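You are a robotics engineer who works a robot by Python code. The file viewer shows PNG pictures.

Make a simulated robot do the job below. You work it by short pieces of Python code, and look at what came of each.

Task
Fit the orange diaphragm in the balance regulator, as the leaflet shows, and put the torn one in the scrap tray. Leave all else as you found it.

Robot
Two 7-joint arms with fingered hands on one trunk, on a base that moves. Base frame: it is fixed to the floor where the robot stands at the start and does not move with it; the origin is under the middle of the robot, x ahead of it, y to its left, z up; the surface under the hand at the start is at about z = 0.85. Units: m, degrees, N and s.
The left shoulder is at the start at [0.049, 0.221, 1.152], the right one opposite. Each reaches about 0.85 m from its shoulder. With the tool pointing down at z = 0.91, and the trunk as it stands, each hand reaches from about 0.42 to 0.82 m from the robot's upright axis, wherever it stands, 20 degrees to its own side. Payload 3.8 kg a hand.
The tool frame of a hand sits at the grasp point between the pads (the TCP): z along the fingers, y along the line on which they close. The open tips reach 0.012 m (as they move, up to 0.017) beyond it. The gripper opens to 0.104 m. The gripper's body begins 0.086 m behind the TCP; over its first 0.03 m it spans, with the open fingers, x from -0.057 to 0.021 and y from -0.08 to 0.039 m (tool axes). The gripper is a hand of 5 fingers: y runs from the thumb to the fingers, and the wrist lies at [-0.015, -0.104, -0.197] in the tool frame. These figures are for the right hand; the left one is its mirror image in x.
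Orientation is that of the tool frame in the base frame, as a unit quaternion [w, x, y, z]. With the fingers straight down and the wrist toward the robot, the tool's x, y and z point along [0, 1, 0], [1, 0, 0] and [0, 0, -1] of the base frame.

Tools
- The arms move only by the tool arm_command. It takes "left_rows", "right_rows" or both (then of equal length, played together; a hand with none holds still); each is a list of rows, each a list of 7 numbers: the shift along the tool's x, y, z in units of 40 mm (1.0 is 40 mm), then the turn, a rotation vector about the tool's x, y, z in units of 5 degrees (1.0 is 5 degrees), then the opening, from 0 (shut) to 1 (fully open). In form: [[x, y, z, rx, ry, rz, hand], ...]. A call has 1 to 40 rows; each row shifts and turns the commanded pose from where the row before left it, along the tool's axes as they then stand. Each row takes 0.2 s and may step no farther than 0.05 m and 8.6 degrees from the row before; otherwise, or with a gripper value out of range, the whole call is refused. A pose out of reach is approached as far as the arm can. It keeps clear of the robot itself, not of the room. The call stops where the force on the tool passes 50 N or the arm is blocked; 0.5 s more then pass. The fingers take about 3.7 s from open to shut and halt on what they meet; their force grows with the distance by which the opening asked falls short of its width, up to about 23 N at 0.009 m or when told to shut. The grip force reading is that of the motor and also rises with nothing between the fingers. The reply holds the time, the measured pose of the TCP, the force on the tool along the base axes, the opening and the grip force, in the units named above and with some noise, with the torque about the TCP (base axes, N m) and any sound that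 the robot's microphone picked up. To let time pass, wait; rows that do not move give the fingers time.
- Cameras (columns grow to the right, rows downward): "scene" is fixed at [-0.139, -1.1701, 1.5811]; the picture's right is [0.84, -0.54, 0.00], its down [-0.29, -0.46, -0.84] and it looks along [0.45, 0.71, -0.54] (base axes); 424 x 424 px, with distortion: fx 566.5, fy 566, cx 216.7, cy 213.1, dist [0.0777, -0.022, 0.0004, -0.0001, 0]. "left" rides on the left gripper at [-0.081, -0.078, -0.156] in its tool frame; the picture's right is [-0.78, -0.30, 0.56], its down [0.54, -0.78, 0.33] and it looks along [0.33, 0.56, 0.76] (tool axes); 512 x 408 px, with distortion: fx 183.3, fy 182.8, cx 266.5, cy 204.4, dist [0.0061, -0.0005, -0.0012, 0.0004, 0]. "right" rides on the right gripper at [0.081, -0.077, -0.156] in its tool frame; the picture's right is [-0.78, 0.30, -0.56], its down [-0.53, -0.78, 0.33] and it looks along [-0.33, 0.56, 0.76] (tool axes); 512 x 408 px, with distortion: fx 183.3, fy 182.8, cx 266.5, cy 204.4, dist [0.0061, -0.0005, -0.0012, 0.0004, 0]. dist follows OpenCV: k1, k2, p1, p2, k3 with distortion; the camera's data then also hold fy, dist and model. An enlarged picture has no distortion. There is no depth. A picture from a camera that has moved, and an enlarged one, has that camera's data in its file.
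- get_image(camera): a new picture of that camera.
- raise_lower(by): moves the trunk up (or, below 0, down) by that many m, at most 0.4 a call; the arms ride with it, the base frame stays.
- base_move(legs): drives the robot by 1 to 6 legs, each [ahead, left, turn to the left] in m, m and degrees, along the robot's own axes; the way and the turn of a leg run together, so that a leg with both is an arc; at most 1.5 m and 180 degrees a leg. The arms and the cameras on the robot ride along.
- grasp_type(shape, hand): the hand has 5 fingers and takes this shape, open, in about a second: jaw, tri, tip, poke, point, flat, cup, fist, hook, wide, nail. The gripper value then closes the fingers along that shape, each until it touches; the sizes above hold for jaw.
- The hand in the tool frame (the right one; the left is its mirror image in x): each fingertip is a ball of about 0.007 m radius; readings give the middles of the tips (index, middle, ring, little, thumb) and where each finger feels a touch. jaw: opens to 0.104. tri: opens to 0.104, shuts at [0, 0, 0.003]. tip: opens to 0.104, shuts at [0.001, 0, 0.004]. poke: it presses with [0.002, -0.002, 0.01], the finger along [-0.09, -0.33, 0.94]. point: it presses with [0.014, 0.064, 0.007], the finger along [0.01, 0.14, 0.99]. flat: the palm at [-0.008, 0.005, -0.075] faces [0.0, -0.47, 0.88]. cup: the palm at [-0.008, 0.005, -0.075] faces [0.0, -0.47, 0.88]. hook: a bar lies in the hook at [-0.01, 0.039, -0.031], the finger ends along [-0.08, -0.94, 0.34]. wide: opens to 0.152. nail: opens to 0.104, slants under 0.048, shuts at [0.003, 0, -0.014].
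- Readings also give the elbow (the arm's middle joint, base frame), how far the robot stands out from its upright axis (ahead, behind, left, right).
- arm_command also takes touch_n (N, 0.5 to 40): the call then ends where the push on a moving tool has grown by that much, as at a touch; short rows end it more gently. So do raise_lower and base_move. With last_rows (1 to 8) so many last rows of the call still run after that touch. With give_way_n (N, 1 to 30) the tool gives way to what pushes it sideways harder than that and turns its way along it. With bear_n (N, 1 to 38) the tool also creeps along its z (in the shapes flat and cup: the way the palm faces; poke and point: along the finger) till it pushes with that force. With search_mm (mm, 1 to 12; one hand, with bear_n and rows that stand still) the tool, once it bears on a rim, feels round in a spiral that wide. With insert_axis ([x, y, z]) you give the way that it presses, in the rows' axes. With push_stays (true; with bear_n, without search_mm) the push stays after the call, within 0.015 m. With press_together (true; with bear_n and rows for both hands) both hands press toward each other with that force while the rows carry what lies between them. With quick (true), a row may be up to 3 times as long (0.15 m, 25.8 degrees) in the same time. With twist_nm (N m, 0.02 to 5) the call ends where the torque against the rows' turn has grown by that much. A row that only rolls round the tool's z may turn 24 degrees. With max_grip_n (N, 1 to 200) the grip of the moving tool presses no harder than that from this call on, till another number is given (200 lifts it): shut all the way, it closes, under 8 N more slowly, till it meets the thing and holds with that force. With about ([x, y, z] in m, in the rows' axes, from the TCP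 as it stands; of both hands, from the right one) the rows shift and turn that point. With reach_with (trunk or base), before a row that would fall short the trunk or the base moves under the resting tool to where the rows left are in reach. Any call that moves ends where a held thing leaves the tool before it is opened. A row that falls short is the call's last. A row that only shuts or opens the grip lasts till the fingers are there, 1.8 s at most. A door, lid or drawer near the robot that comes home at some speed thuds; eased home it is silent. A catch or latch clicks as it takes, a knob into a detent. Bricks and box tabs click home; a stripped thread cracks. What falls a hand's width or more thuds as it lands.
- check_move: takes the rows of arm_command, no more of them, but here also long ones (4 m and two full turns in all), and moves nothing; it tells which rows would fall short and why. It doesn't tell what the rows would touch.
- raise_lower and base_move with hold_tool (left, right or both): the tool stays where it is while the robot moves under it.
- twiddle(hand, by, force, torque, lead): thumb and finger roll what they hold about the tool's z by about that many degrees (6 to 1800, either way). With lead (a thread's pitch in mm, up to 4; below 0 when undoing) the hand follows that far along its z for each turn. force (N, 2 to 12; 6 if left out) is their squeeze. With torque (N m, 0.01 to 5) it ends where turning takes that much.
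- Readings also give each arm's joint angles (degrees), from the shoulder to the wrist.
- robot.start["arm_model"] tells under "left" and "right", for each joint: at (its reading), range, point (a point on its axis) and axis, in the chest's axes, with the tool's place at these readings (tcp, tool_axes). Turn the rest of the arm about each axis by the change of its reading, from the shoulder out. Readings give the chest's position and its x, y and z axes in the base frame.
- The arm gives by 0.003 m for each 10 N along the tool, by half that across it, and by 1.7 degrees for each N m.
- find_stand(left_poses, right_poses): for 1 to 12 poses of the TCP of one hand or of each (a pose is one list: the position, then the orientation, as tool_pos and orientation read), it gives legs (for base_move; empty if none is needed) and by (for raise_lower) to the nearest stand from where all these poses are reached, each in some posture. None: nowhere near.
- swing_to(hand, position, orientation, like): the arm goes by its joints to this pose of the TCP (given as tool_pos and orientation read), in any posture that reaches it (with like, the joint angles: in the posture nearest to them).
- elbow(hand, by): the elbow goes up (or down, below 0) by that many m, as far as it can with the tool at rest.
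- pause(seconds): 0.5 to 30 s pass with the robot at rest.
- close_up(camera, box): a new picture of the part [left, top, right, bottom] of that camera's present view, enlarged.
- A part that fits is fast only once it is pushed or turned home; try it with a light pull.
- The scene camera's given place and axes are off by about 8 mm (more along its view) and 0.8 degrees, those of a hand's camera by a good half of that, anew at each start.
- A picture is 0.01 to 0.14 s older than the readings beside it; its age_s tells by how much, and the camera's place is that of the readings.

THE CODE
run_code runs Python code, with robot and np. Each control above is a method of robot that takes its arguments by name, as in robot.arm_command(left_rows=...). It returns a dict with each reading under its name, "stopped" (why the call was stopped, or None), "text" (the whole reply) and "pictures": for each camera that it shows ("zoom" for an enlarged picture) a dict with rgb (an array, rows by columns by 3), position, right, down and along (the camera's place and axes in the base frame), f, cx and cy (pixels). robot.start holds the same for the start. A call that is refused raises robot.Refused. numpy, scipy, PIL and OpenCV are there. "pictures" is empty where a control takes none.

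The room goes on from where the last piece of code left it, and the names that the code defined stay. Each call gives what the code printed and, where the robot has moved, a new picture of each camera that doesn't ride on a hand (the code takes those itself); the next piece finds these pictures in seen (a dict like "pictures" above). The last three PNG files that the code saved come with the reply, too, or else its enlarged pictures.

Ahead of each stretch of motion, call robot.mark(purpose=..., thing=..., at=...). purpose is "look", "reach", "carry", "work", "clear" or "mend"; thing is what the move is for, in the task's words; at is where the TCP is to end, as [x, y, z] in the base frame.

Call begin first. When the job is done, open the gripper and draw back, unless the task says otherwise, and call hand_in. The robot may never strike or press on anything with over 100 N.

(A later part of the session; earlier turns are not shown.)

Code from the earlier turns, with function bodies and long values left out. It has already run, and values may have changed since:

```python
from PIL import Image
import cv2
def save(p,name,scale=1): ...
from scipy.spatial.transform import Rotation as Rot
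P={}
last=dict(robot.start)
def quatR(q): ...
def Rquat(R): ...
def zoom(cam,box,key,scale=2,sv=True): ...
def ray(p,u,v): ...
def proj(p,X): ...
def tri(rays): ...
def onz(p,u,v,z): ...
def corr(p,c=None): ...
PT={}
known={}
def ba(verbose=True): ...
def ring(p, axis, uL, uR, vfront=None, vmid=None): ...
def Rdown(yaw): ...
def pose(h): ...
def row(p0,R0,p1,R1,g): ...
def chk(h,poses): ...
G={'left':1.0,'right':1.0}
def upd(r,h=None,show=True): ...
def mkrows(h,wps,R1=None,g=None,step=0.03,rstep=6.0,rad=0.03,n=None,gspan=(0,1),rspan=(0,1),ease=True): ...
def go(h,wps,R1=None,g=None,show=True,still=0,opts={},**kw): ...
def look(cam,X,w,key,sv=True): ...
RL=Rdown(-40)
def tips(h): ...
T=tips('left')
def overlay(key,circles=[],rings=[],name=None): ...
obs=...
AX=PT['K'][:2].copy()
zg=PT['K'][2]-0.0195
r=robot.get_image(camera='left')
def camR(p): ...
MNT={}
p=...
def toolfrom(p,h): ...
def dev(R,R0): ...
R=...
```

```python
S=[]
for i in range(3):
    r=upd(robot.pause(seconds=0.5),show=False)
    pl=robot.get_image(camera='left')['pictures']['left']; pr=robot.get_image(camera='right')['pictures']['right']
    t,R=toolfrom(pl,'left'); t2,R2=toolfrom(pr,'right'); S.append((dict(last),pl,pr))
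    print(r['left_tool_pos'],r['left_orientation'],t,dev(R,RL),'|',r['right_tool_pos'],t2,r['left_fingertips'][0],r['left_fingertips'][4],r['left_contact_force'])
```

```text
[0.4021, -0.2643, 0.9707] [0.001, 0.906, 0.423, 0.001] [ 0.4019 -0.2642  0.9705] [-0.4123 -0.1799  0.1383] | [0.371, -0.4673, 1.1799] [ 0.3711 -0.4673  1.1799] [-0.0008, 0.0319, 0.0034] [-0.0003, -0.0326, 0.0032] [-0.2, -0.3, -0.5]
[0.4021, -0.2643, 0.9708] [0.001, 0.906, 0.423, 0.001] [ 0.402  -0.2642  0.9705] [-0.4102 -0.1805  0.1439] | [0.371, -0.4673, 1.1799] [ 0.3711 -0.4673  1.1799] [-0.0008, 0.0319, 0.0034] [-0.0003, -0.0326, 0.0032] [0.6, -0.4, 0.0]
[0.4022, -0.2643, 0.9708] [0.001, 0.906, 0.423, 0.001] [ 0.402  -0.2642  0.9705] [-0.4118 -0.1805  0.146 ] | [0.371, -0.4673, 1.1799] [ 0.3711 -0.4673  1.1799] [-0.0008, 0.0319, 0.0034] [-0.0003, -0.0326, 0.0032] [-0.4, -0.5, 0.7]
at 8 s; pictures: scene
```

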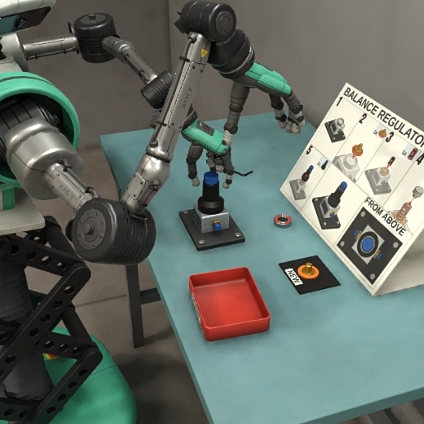

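```python
for h,i in [('left',1),('right',2)]:
    l=S[-1][0]; p=S[-1][i]; R=quatR(l[h+'_orientation']); t=np.array(l[h+'_tool_pos'])
    Rm=Rot.from_matrix([MNT[h][1],R.T@camR(p)]).mean().as_matrix()
    R=camR(p)@Rm.T; MNT[h]=(R.T@(p['position']-t),Rm); print(MNT[h][0], toolfrom(robot.start['pictures'][h],h)[0])
import time
def sync(h):
    p=robot.get_image(camera=h)['pictures'][h]; t,R=toolfrom(p,h); last[h+'_tool_pos']=t; last[h+'_orientation']=Rquat(R); return t,R
t5,R5=toolfrom(P['l5'],'left')
known['Ti']=(t5+R5@[-0.0003,0.0383,0.0049],0.0012); known['Tt']=(t5+R5@[0,-0.0398,0.003],0.0012)
T=tips('left')
obs+=[('l6','K',392,370),('l6','FR',750,160),('r6','K',486,347),('r6','NL',137,492),('r6','FR',883,607),
('s6','Ti6',562,412),('l6','Ti6',433,226),('r6','Ti6',693,375),('s6','Tt6',288,390),('r6','Tt6',297,434)]
known['Ti6']=(T[0].copy(),0.001); known['Tt6']=(T[4].copy(),0.001)
ba(['K','D','NL','NR','M1','Ti6','Tt6','Ti','Tt']); print(known)
for k in ['s6','l6','r6']:
    overlay(k,[(T[0],0.007),(T[4],0.007),(T[1],0.007)],[(PT['K'],0.016),(PT['K']-[0,0,0.0828],0.0295)])
```

```text
[-0.0813 -0.078  -0.1561] [ 0.4951 -0.0504  1.1704]
[ 0.0819 -0.0777 -0.1556] [ 0.3711 -0.4675  1.1798]
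scene [-0.0012 -0.0003 -0.0102] [-0.3458 -0.8107 -0.7935] sd [0.0026 0.0021 0.0027]
left [-0.0013  0.0002 -0.0002] [-0.2452  0.6104  0.1997] sd [0.0006 0.0007 0.0009]
right [-0.002   0.0012  0.0011] [ 0.3335 -0.1911  0.1965] sd [0.001  0.0008 0.001 ]
D [ 0.4861 -0.5052  0.8753] [0.0009 0.001  0.0008]
K [ 0.4014 -0.2624  0.9899] [0.0005 0.0005 0.0007]
M1 [ 0.4531 -0.449   0.8529] [0.0008 0.0009 0.0008]
NL [ 0.3728 -0.1927  0.8653] [0.0005 0.0005 0.0007]
NR [ 0.3463 -0.3147  0.8658] [0.0006 0.0006 0.0007]
Ti [ 0.4317 -0.2866  1.0155] [0.0006 0.0006 0.0007]
Ti6 [ 0.425  -0.2845  0.9671] [0.0006 0.0006 0.0006]
Tt [ 0.3714 -0.2365  1.0166] [0.0005 0.0005 0.0007]
Tt6 [ 0.3764 -0.244   0.9673] [0.0005 0.0005 0.0006]
cost 42.327640240238075 224
{'Ti': (array([ 0.4314, -0.2873,  1.0145]), 0.0012), 'Tt': (array([ 0.3717, -0.2369,  1.0166]), 0.0012), 'Ti6': (array([ 0.4262, -0.2854,  0.9675]), 0.001), 'Tt6': (array([ 0.377 , -0.2436,  0.9675]), 0.001)}
at 8 s; pictures: s6_o.png, l6_o.png, r6_o.png
```

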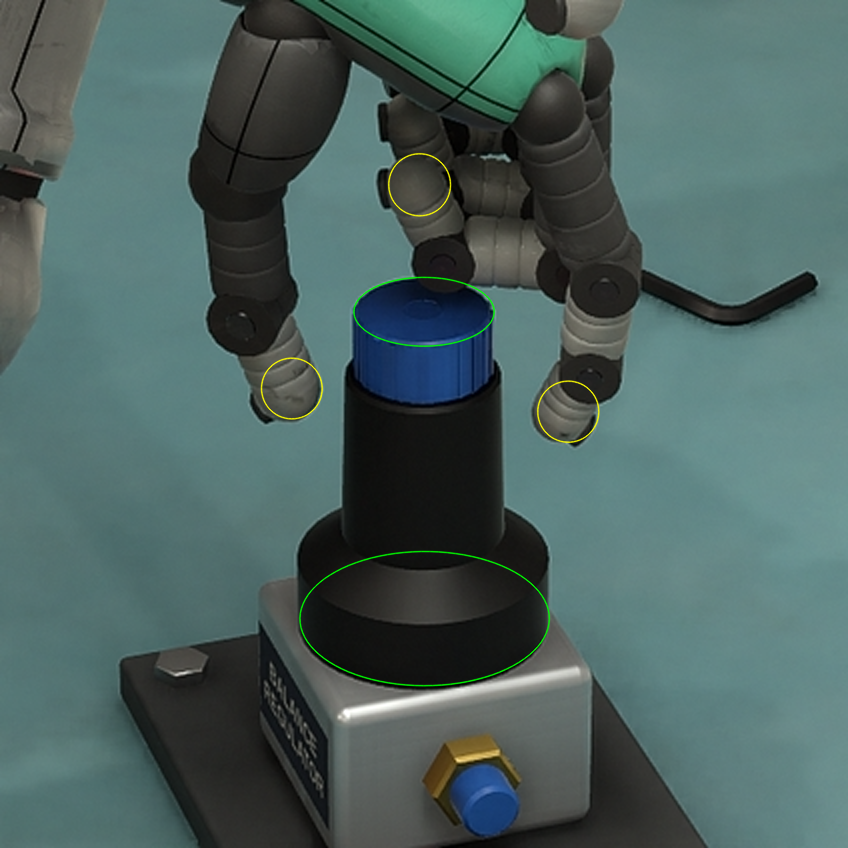

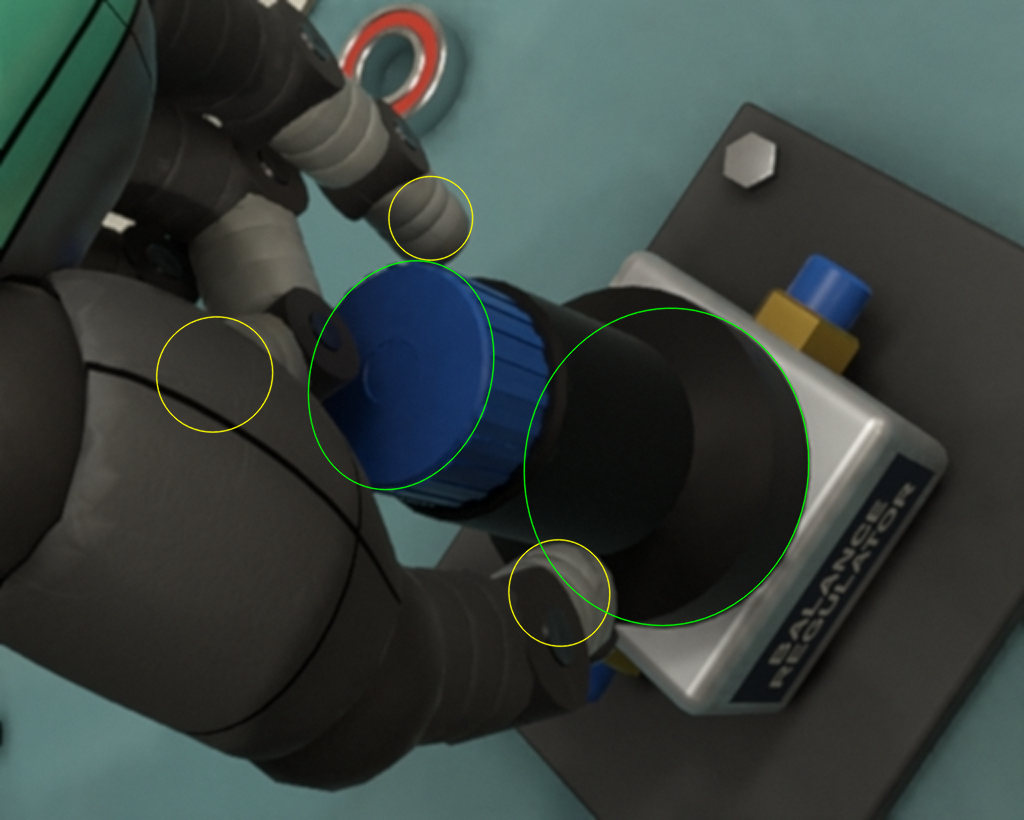

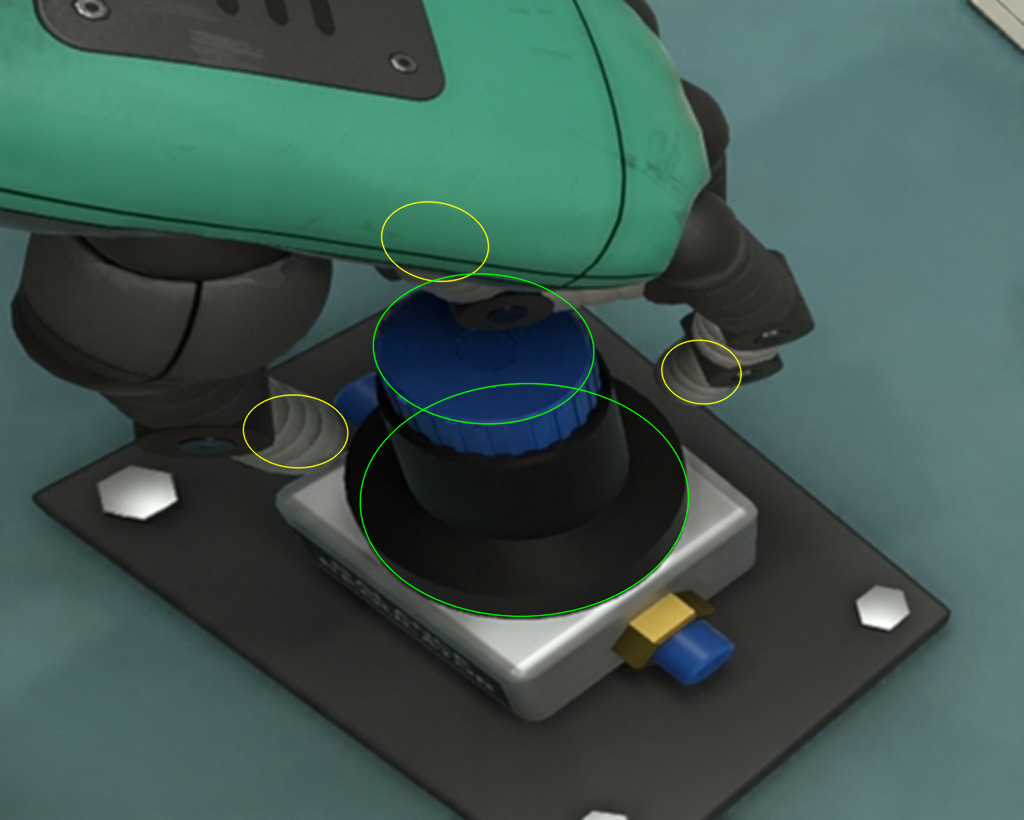

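```python
AX=np.array([0.4017,-0.2625]); AXL=np.array([0.4024,-0.2624])
r=go('left',[[*AXL,0.969]],RL,g=0.41,n=2,show=False)
print(sync('left')[0])
robot.mark(purpose='work',thing='bonnet of the balance regulator (unscrew)',at=[float(AXL[0]),float(AXL[1]),0.975])
r=upd(robot.twiddle(hand='left',by=-360,force=10,torque=1.0,lead=-2.0),'left')
zoom('scene',[168,150,256,238],'s7'); look('left',[*AX,0.96],150,'l7');
```

```text
[ 0.4016 -0.2623  0.9698]
time: 64.2
left_tool_pos: [0.4023, -0.2628, 0.9684]
left_orientation: [0.001, 0.905, 0.425, -0.001]
left_contact_force: [0.2, -0.1, 0.0]
left_mean force: [0.68, -0.31, 0.37]
left_torque: [0.0, -0.02, -0.04]
left_grip_width: 0.0398
left_grasp_force: 0.1
left_shape: tip
left_fingertips: [[-0.0001, 0.0272, 0.0036], [0.0093, -0.0052, -0.0484], [0.025, -0.0065, -0.0564], [0.0362, -0.0085, -0.0628], [0.0003, -0.0273, 0.0027]]
left_joint angles: [94.2, -9.5, -84.9, 86.0, 55.2, -74.6, 58.3]
left_elbow: [0.3292, 0.1438, 1.1373]
robot x, y, heading: [-0.0012, -0.0007, 0.1]
chest position: [0.0081, -0.0004, 1.1575]
fingers rolled: -360.0
strokes: 6
at 64 s; pictures: scene, s7.png, l7.png
```

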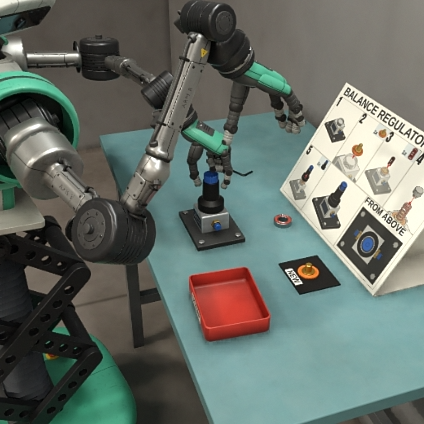

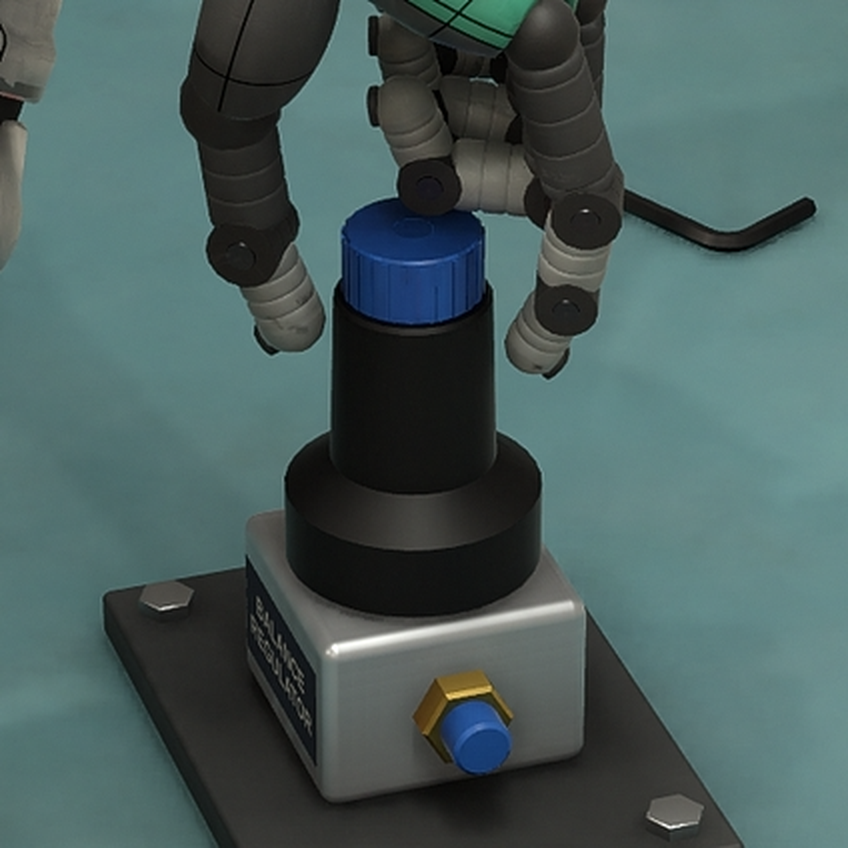

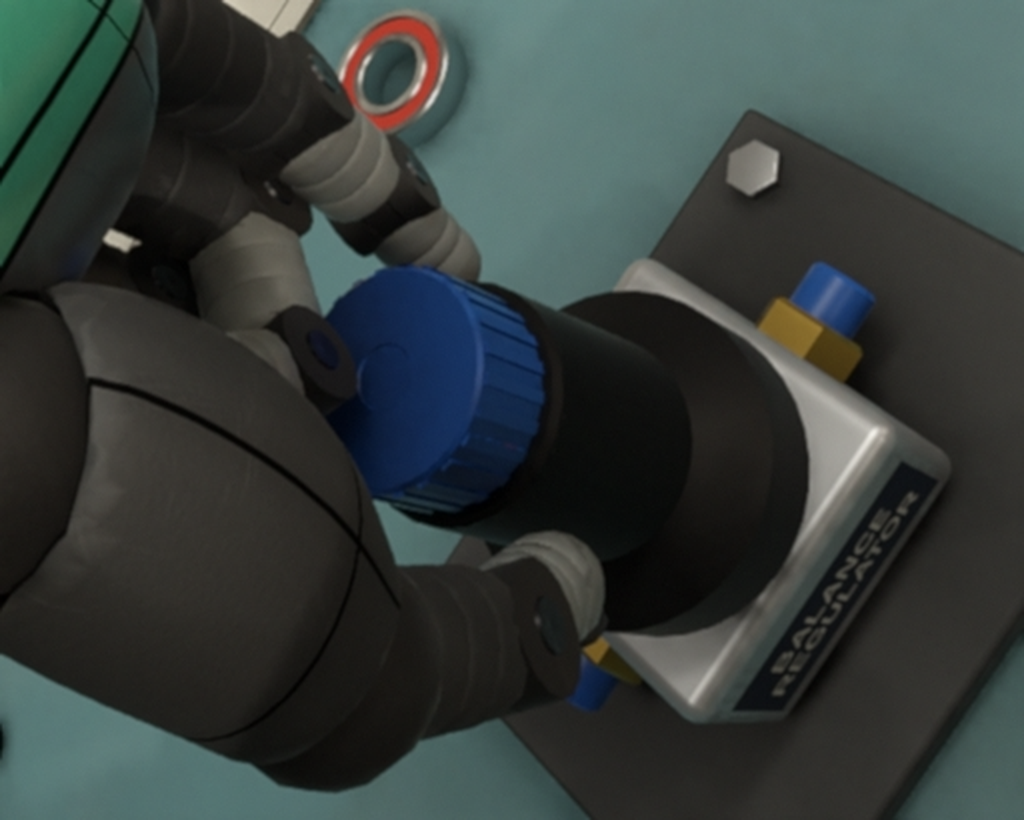

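```python
print(r['text'][-300:], r['stopped'])
sync('left')
r=go('left',[[*AXL,0.973]],RL,g=0.39,n=1,show=False)
r=upd(robot.twiddle(hand='left',by=-540,force=10,lead=-2.5),'left'); print(r['stopped'])
zoom('scene',[168,150,256,238],'s8'); look('left',[*AX,0.96],150,'l8');
```

```text
5073, 1.0997]
trunk travel left (down, up): [-0.23, 0.226]
robot x, y, heading: [-0.0012, -0.0007, 0.1]
stands out: [0.46, 0.316, 0.3, 0.57]
chest position: [0.0081, -0.0004, 1.1575]
chest axes: [[0.9909, 0.0, -0.1346], [0.0, 1.0, 0.0002], [0.1346, -0.0002, 0.9909]]
fingers rolled: -360.0
strokes: 6 None
time: 129.6
left_tool_pos: [0.4031, -0.2623, 0.9763]
left_orientation: [-0.005, 0.813, 0.582, 0.001]
left_contact_force: [0.6, -0.5, 0.8]
left_mean force: [0.26, 0.09, -0.5]
left_torque: [-0.03, 0.03, -0.01]
left_grip_width: 0.0423
left_grasp_force: 0.0
left_shape: tip
left_fingertips: [[0.0, 0.0289, 0.0045], [0.0094, -0.004, -0.0484], [0.0243, -0.0064, -0.0572], [0.0365, -0.0078, -0.0632], [-0.0007, -0.0284, 0.0028]]
left_joint angles: [94.6, -16.3, -83.7, 81.3, 49.9, -88.8, 76.6]
left_elbow: [0.3187, 0.1129, 1.14]
robot x, y, heading: [-0.0012, -0.0007, 0.1]
chest position: [0.0087, 0.0003, 1.1554]
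fingers rolled: -440.0
strokes: 7
None
at 130 s; pictures: scene, s8.png, l8.png
```

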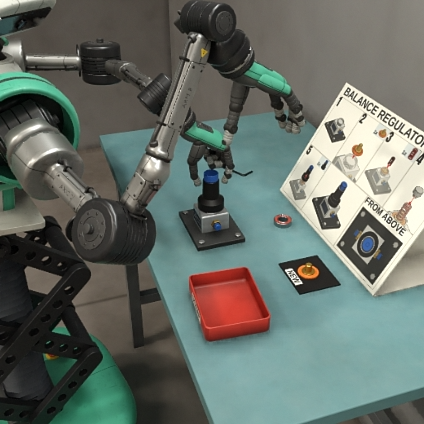

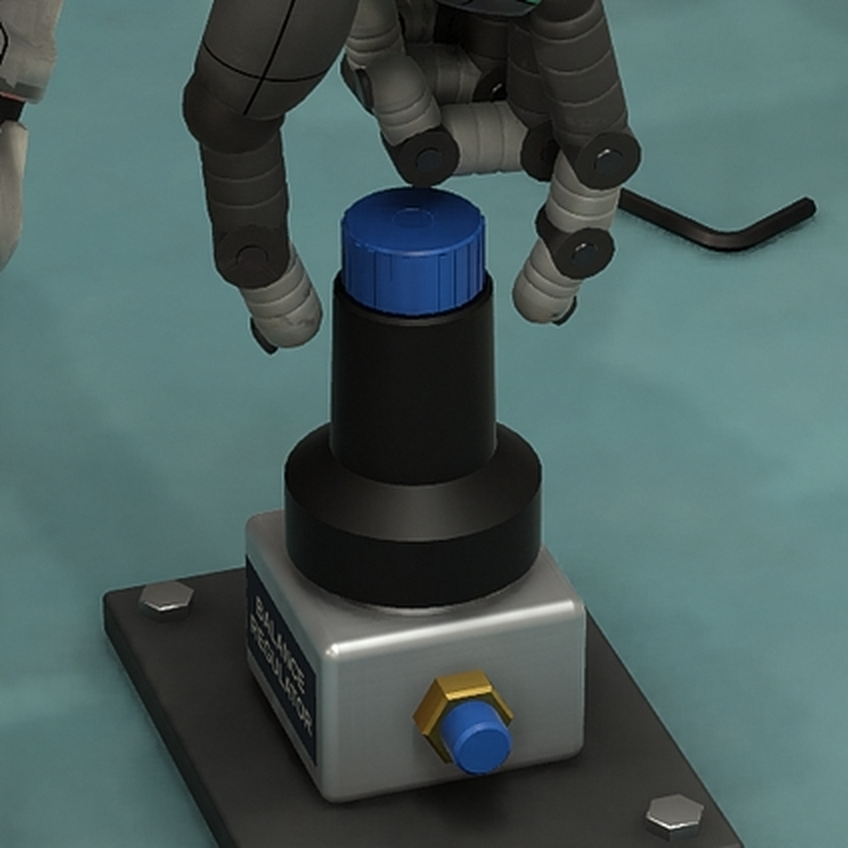

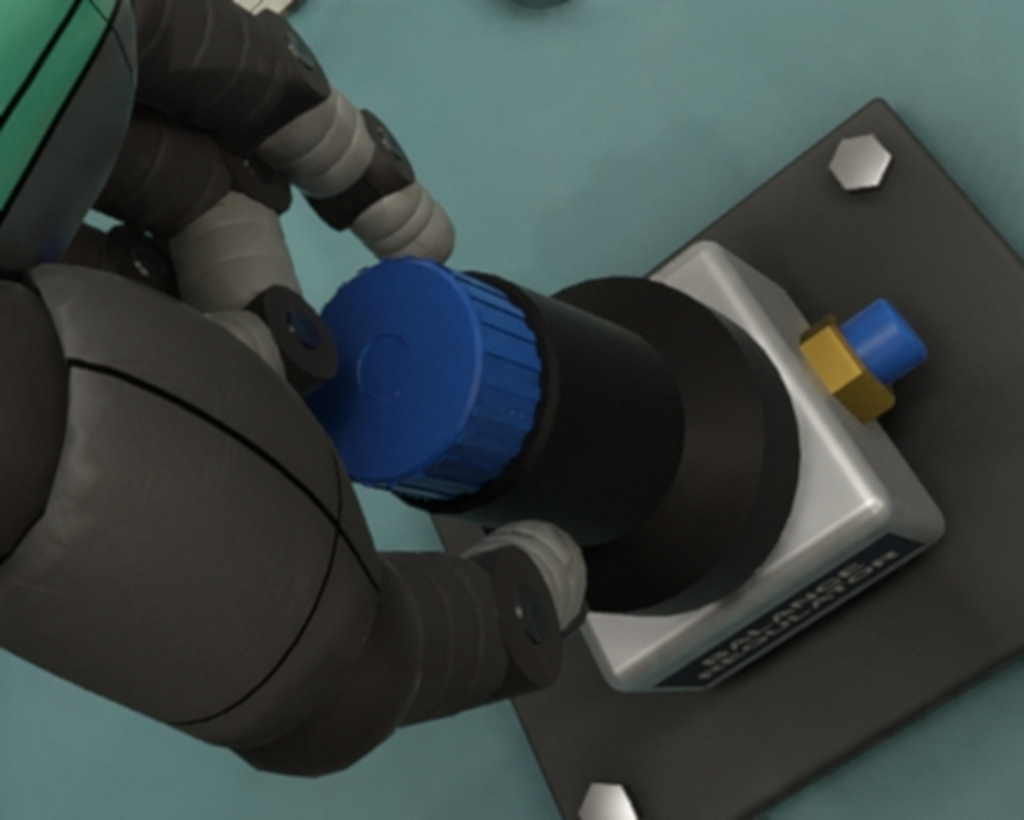

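```python
def knobz(key):
    p=P[key]; im=p['rgb'].astype(float); m=(im[...,2]>im[...,0]+45)&(im[...,2]>im[...,1]+25)
    n,lab,st,ce=cv2.connectedComponentsWithStats(m.astype(np.uint8)); i=1+np.argmax(st[1:,4])
    u,v=(ce[i]+0.5)*2-0.5; o,d=ray(corr(p),u,v); s=((AX-o[:2])@d[:2])/(d[:2]@d[:2]); return o+s*d
r=upd(robot.twiddle(hand='left',by=-720,force=10,lead=-2.0),'left'); print(r['stopped'])
zoom('scene',[168,150,256,238],'s9'); look('left',[*AX,0.96],150,'l9');
for k in ['s0','s7','s8','s9']: print(k,knobz(k))
```

```text
time: 173.2
left_tool_pos: [0.4042, -0.2624, 0.9809]
left_orientation: [-0.001, 0.813, 0.582, -0.004]
left_contact_force: [0.2, 0.2, 0.7]
left_torque: [0.02, 0.02, 0.01]
left_grip_width: 0.0305
left_grasp_force: 10.0
left_shape: tip
left_fingertips: [[-0.0003, 0.0209, 0.0046], [0.0081, -0.0018, -0.0587], [0.0253, -0.0055, -0.0654], [0.0369, -0.0043, -0.0707], [-0.0011, -0.0244, 0.0032]]
left_touch: [[0.0012, 0.017, 0.0034], -, -, -, [-0.0006, -0.0193, 0.003]]
left_joint angles: [93.9, -15.9, -82.2, 81.8, 49.1, -89.4, 75.9]
left_elbow: [0.3195, 0.113, 1.1362]
robot x, y, heading: [-0.0012, -0.0007, 0.1]
chest position: [0.0105, -0.0006, 1.1545]
fingers rolled: -300.0
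strokes: 5
stopped: it has come off its thread and is still held
it has come off its thread and is still held
s0 [ 0.4014 -0.2623  0.9825]
s7 [ 0.4008 -0.262   0.9817]
s8 [ 0.4015 -0.2624  0.9851]
s9 [ 0.4022 -0.2628  0.9919]
at 173 s; pictures: scene, s9.png, l9.png
```

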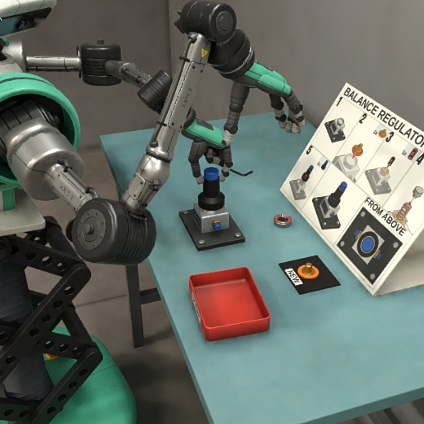

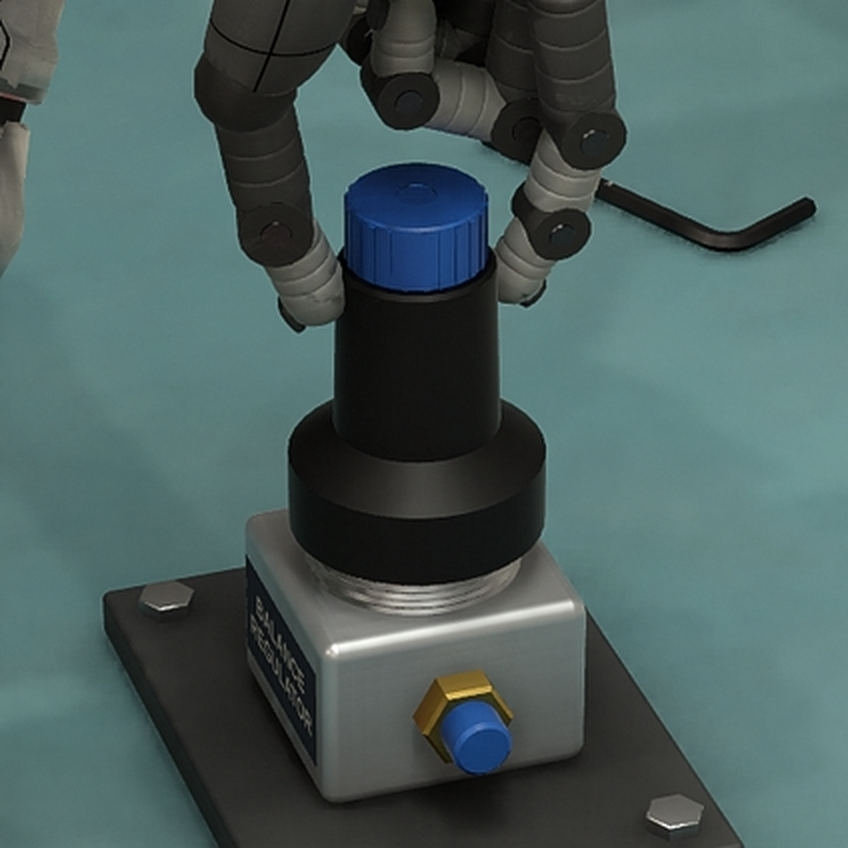

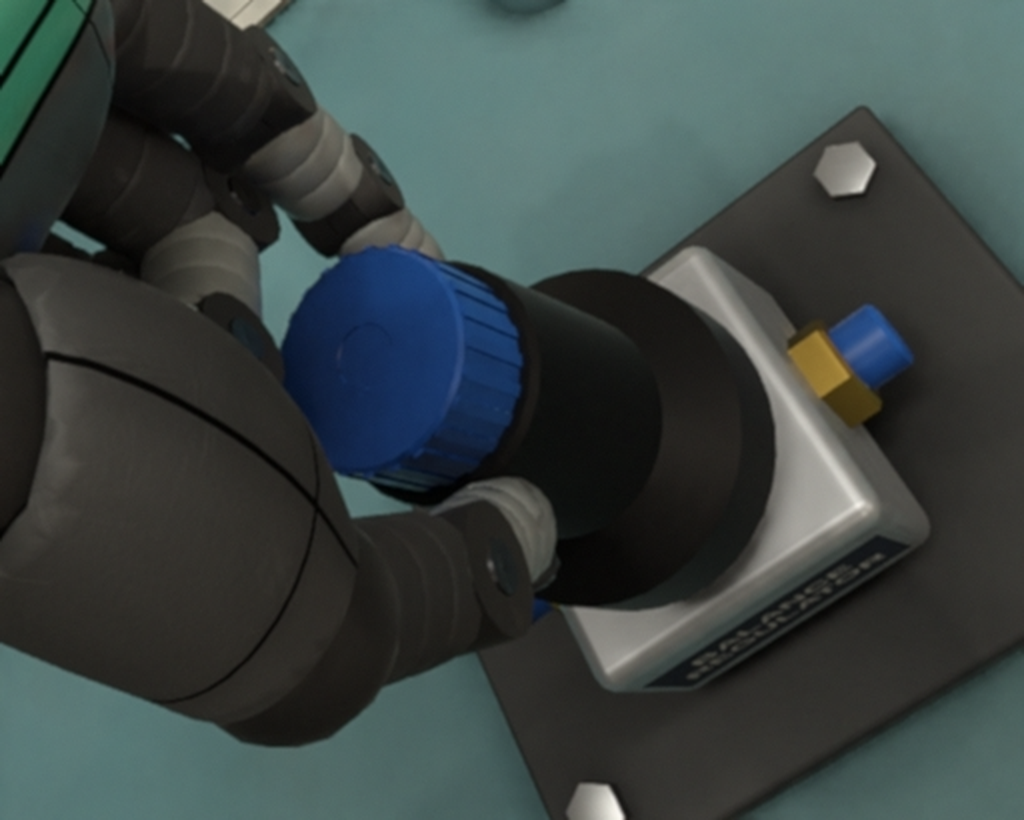

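```python
t,Rb=sync('left'); print(t,dev(Rb,RL))
PARK=np.array([0.43,-0.11])
robot.mark(purpose='carry',thing='bonnet of the balance regulator',at=[0.43,-0.11,0.913])
G['left']=0.0
r=go('left',[[t[0]-0.0005,t[1],1.062]],None,g=0.0,step=0.012,opts=dict(max_grip_n=12))
zoom('scene',[157,120,267,230],'s10'); look('left',[*AX,0.95],100,'l10'); look('right',[*AX,0.95],90,'r10');
```

```text
[ 0.4048 -0.2628  0.9812] [-0.1763  0.4188 21.1074]
time: 175.5
left_tool_pos: [0.404, -0.2615, 1.0633]
left_orientation: [-0.001, 0.814, 0.581, -0.004]
left_contact_force: [-0.3, 0.2, -1.0]
left_torque: [-0.02, -0.02, -0.01]
left_grip_width: 0.0311
left_grasp_force: 11.5
left_shape: tip
left_fingertips: [[-0.001, 0.0214, 0.0045], [0.0081, -0.0018, -0.0587], [0.0253, -0.0055, -0.0654], [0.0369, -0.0043, -0.0707], [0.0001, -0.0247, 0.0029]]
left_touch: [[-0.0002, 0.0172, 0.0046], -, -, -, [-0.0009, -0.0183, 0.003]]
left_joint angles: [114.4, -15.7, -84.8, 77.9, 69.9, -84.6, 76.6]
left_elbow: [0.3104, 0.1157, 1.2307]
left joints allow a turn about the tool's z of: [110.0, -20.0]
robot x, y, heading: [-0.0012, -0.0007, 0.1]
chest position: [0.0103, -0.0006, 1.1544]
at 175 s; pictures: scene, s10.png, l10.png, r10.png
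```

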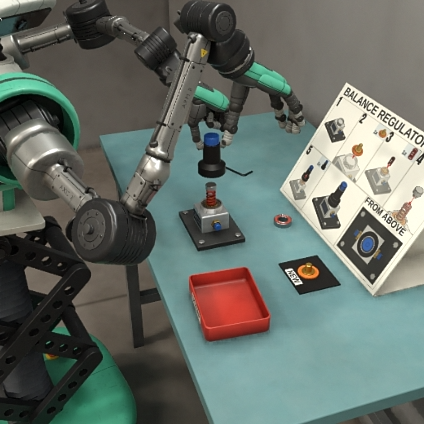

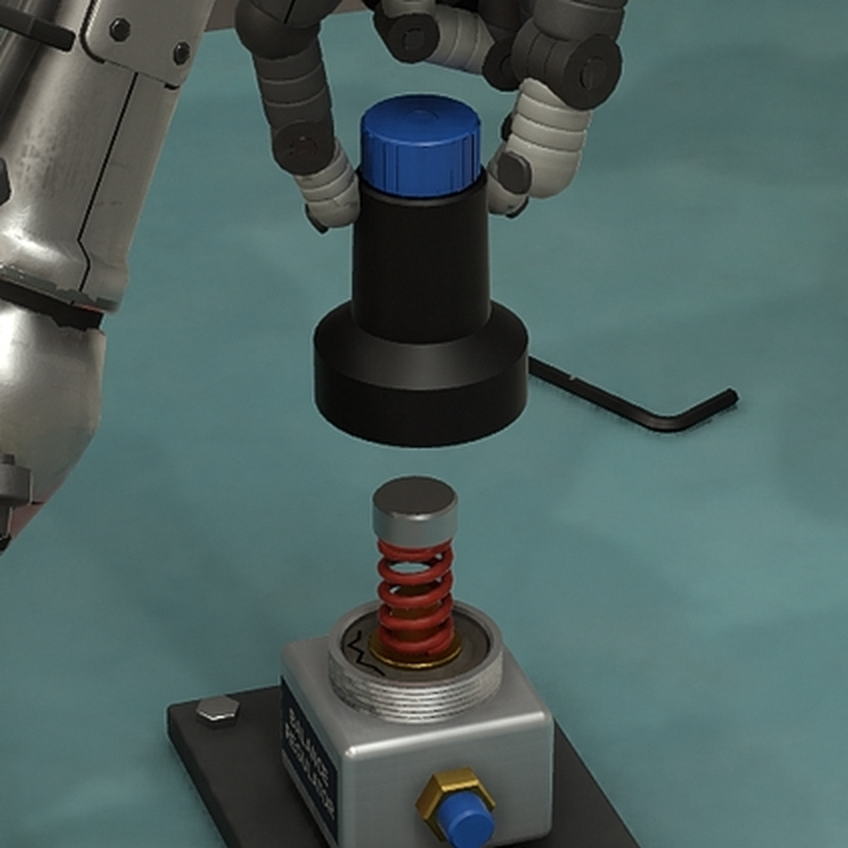

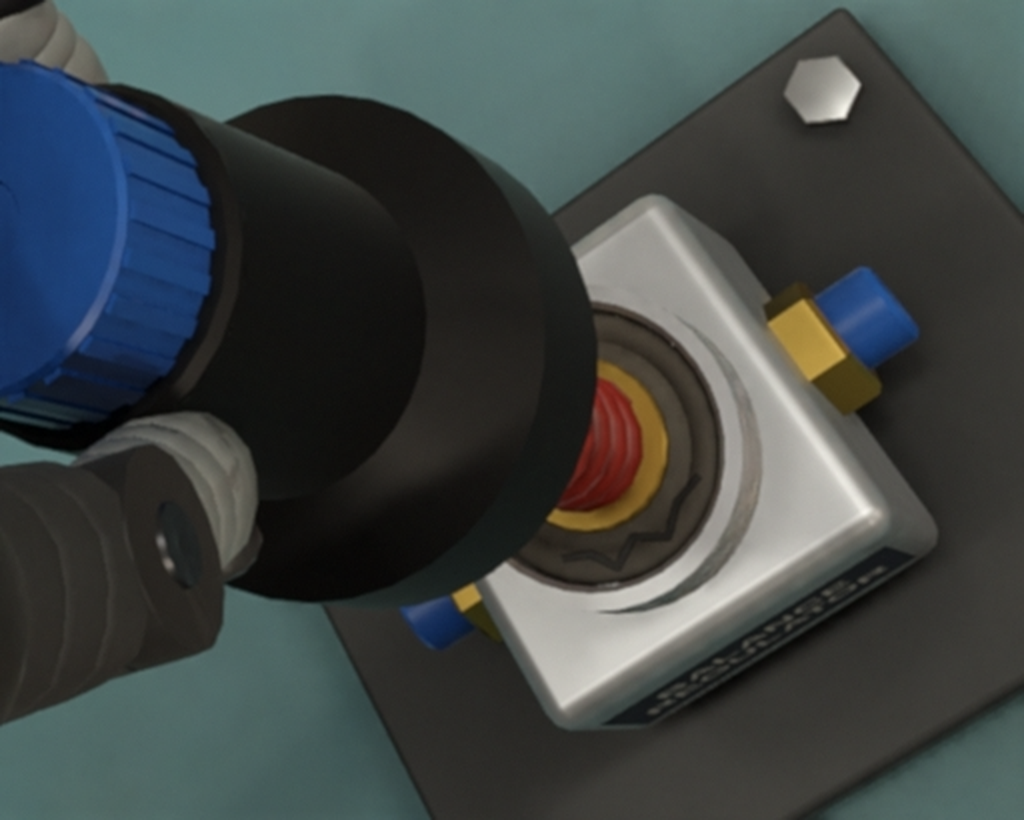

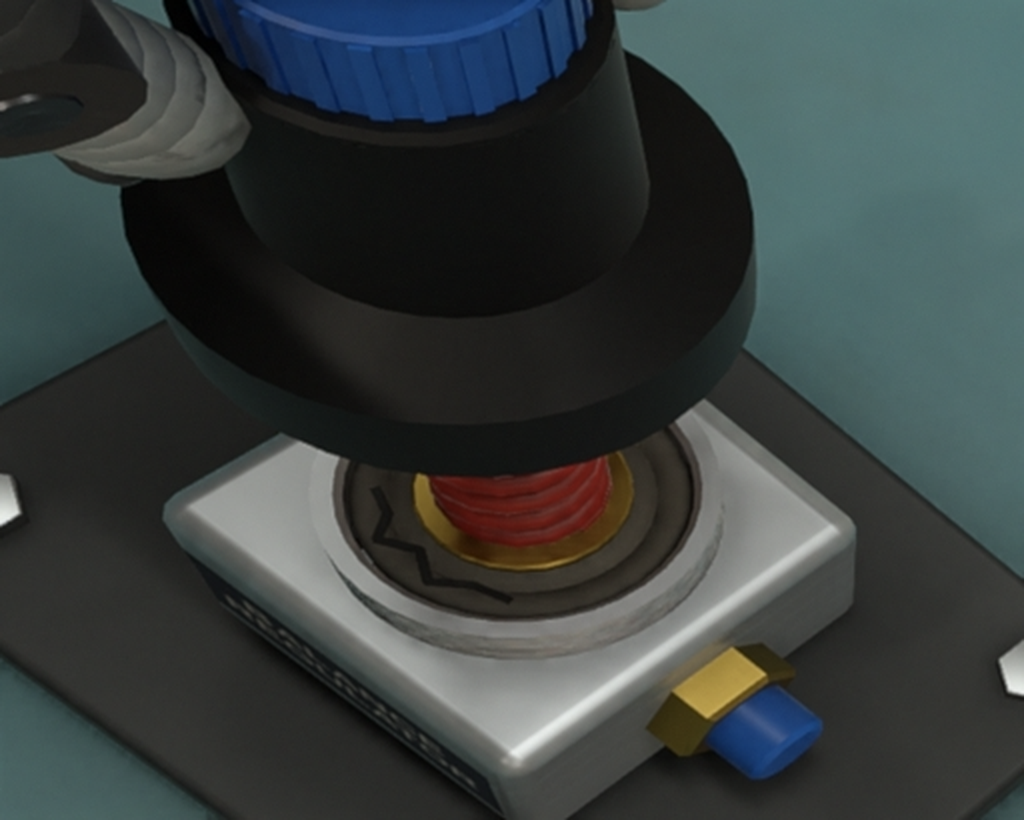

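```python
t,Rb=sync('left'); print(t)
RB=Rdown(-19)
r=go('left',[[*PARK,1.055],[*PARK,0.925]],RB,g=0.0,step=0.025,rad=0.06,show=False)
print(sync('left')[0])
r=go('left',[[*PARK,0.908]],RB,g=0.0,step=0.002,ease=False,opts=dict(touch_n=2.5))
print(sync('left')[0])
look('scene',[*PARK,0.89],80,'s11'); zoom('scene',[176,170,247,241],'s12'); look('right',[*AX,0.94],85,'r12');
```

```text
[ 0.4048 -0.2624  1.063 ]
[ 0.4255 -0.1114  0.926 ]
time: 180.6
left_tool_pos: [0.431, -0.1099, 0.9146]
left_orientation: [-0.003, 0.813, 0.582, 0.0]
left_contact_force: [-0.8, -0.2, 0.5]
left_torque: [0.01, 0.03, -0.01]
left_grip_width: 0.0305
left_grasp_force: 12.2
left_shape: tip
left_fingertips: [[-0.001, 0.0214, 0.0045], [0.0081, -0.0018, -0.0587], [0.0253, -0.0055, -0.0654], [0.0369, -0.0043, -0.0707], [-0.0011, -0.0242, 0.0031]]
left_touch: [[0.0008, 0.0172, 0.0043], -, -, -, [-0.0007, -0.0193, 0.0033]]
left_joint angles: [102.6, 13.8, -100.0, 110.1, 53.9, -74.4, 85.4]
left_elbow: [0.3391, 0.2623, 1.1701]
left joints allow a turn about the tool's z of: [190.0, -120.0]
robot x, y, heading: [-0.0012, -0.0007, 0.1]
chest position: [0.0106, -0.0005, 1.1543]
stopped in row 8 (left hand): the force on the tool changed by as much as was asked; the commanded pose now lies on the row's line, as far along as the tool got
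[ 0.4295 -0.1095  0.914 ]
at 181 s; pictures: scene, s11.png, s12.png, r12.png
```

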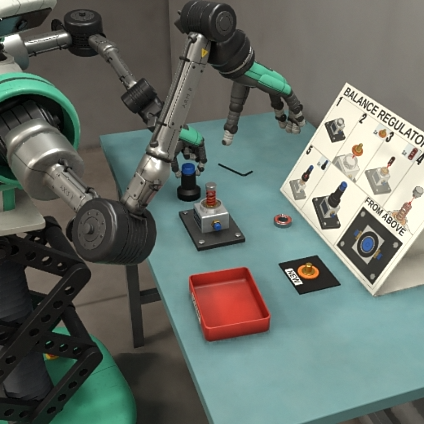

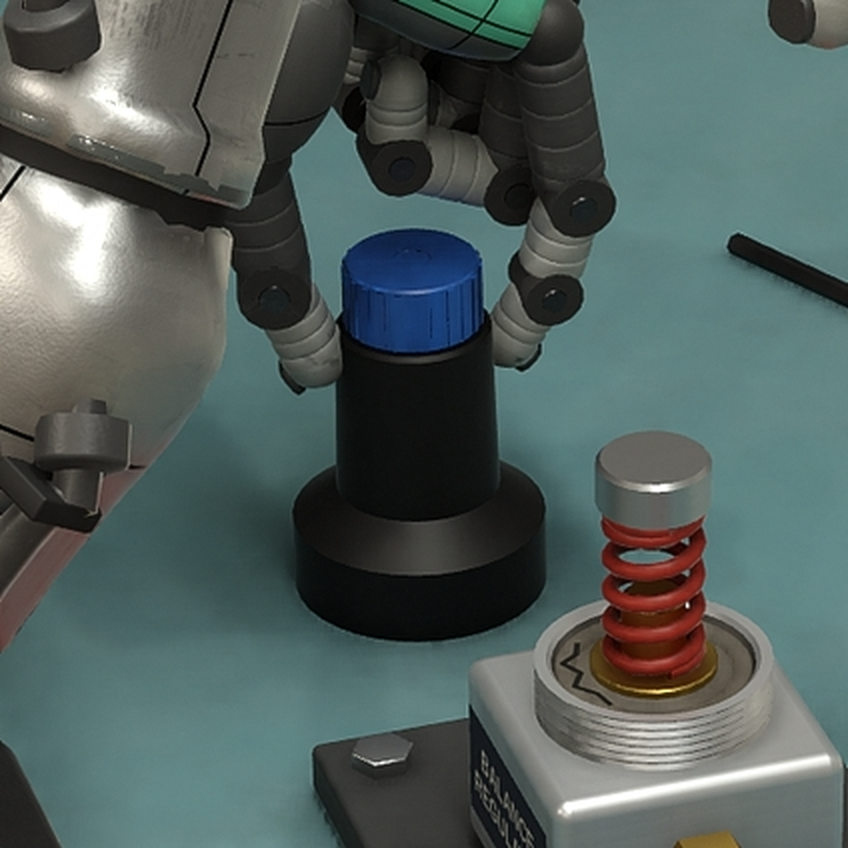

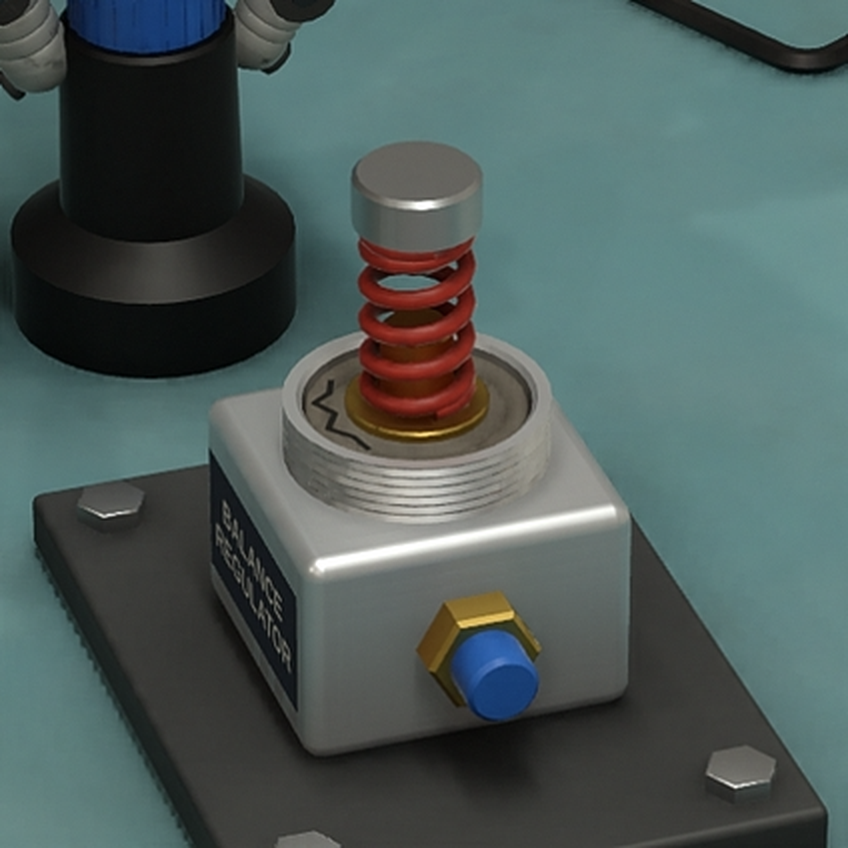

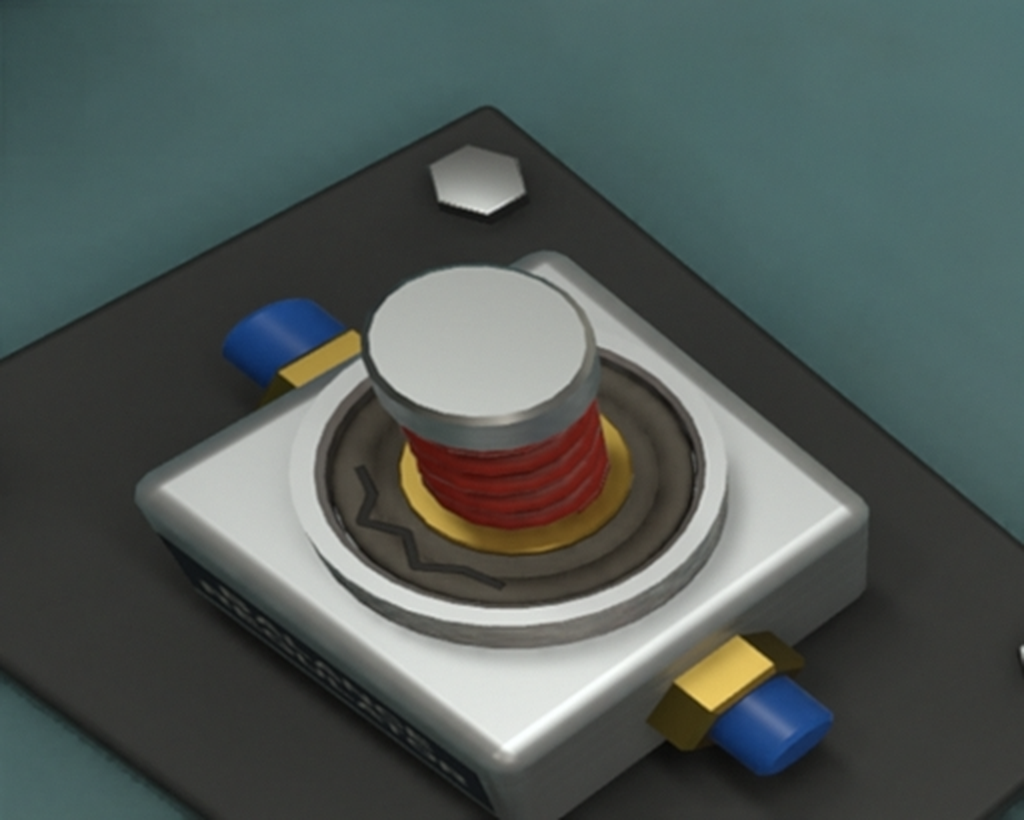

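```python
t,R=sync('left'); print(t,dev(R,RB)); TPARK=t.copy()
print('button top',ring(P['s12'],AX,351,483,211))
print('button bot',ring(P['s12'],AX,352,483,252))
print('spring bot',ring(P['s12'],AX,359,476,421))
print('washer',ring(P['s12'],AX,346,490,435))
print('rim outer',ring(P['s12'],AX,282,552,470))
print('rim inner',ring(P['s12'],AX,296,539,461))
print('neck bot',ring(P['s12'],AX,284,551,522))
print('button centre',tri([ray(corr(P['s12']),417,173),ray(corr(P['r12']),478,340)]))
print('rim centre',tri([ray(corr(P['s12']),417,396),ray(corr(P['r12']),509,471)]))
print('washer centre',tri([ray(corr(P['s12']),418,396),ray(corr(P['r12']),516,471)]))
look('left',[*PARK,0.90],150,'l11'); look('right',[*PARK,0.90],110,'r11'); look('left',[*AX,0.94],130,'l12');
```

```text
[ 0.4295 -0.1095  0.914 ] [0.1687 0.1185 0.0509]
button top [0.012  0.9644]
button bot [0.012  0.9557]
spring bot [0.0109 0.9187]
washer [0.0134 0.9173]
rim outer [0.0251 0.9171]
rim inner [0.0226 0.9175]
neck bot [0.025  0.9057]
button centre (array([ 0.4012, -0.2624,  0.9654]), [0.0001, 0.0001])
rim centre (array([ 0.4005, -0.2624,  0.9176]), [0.0006, 0.0006])
washer centre (array([ 0.4006, -0.263 ,  0.9179]), [0.0003, 0.0003])
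at 181 s; pictures: l11.png, r11.png, l12.png
```

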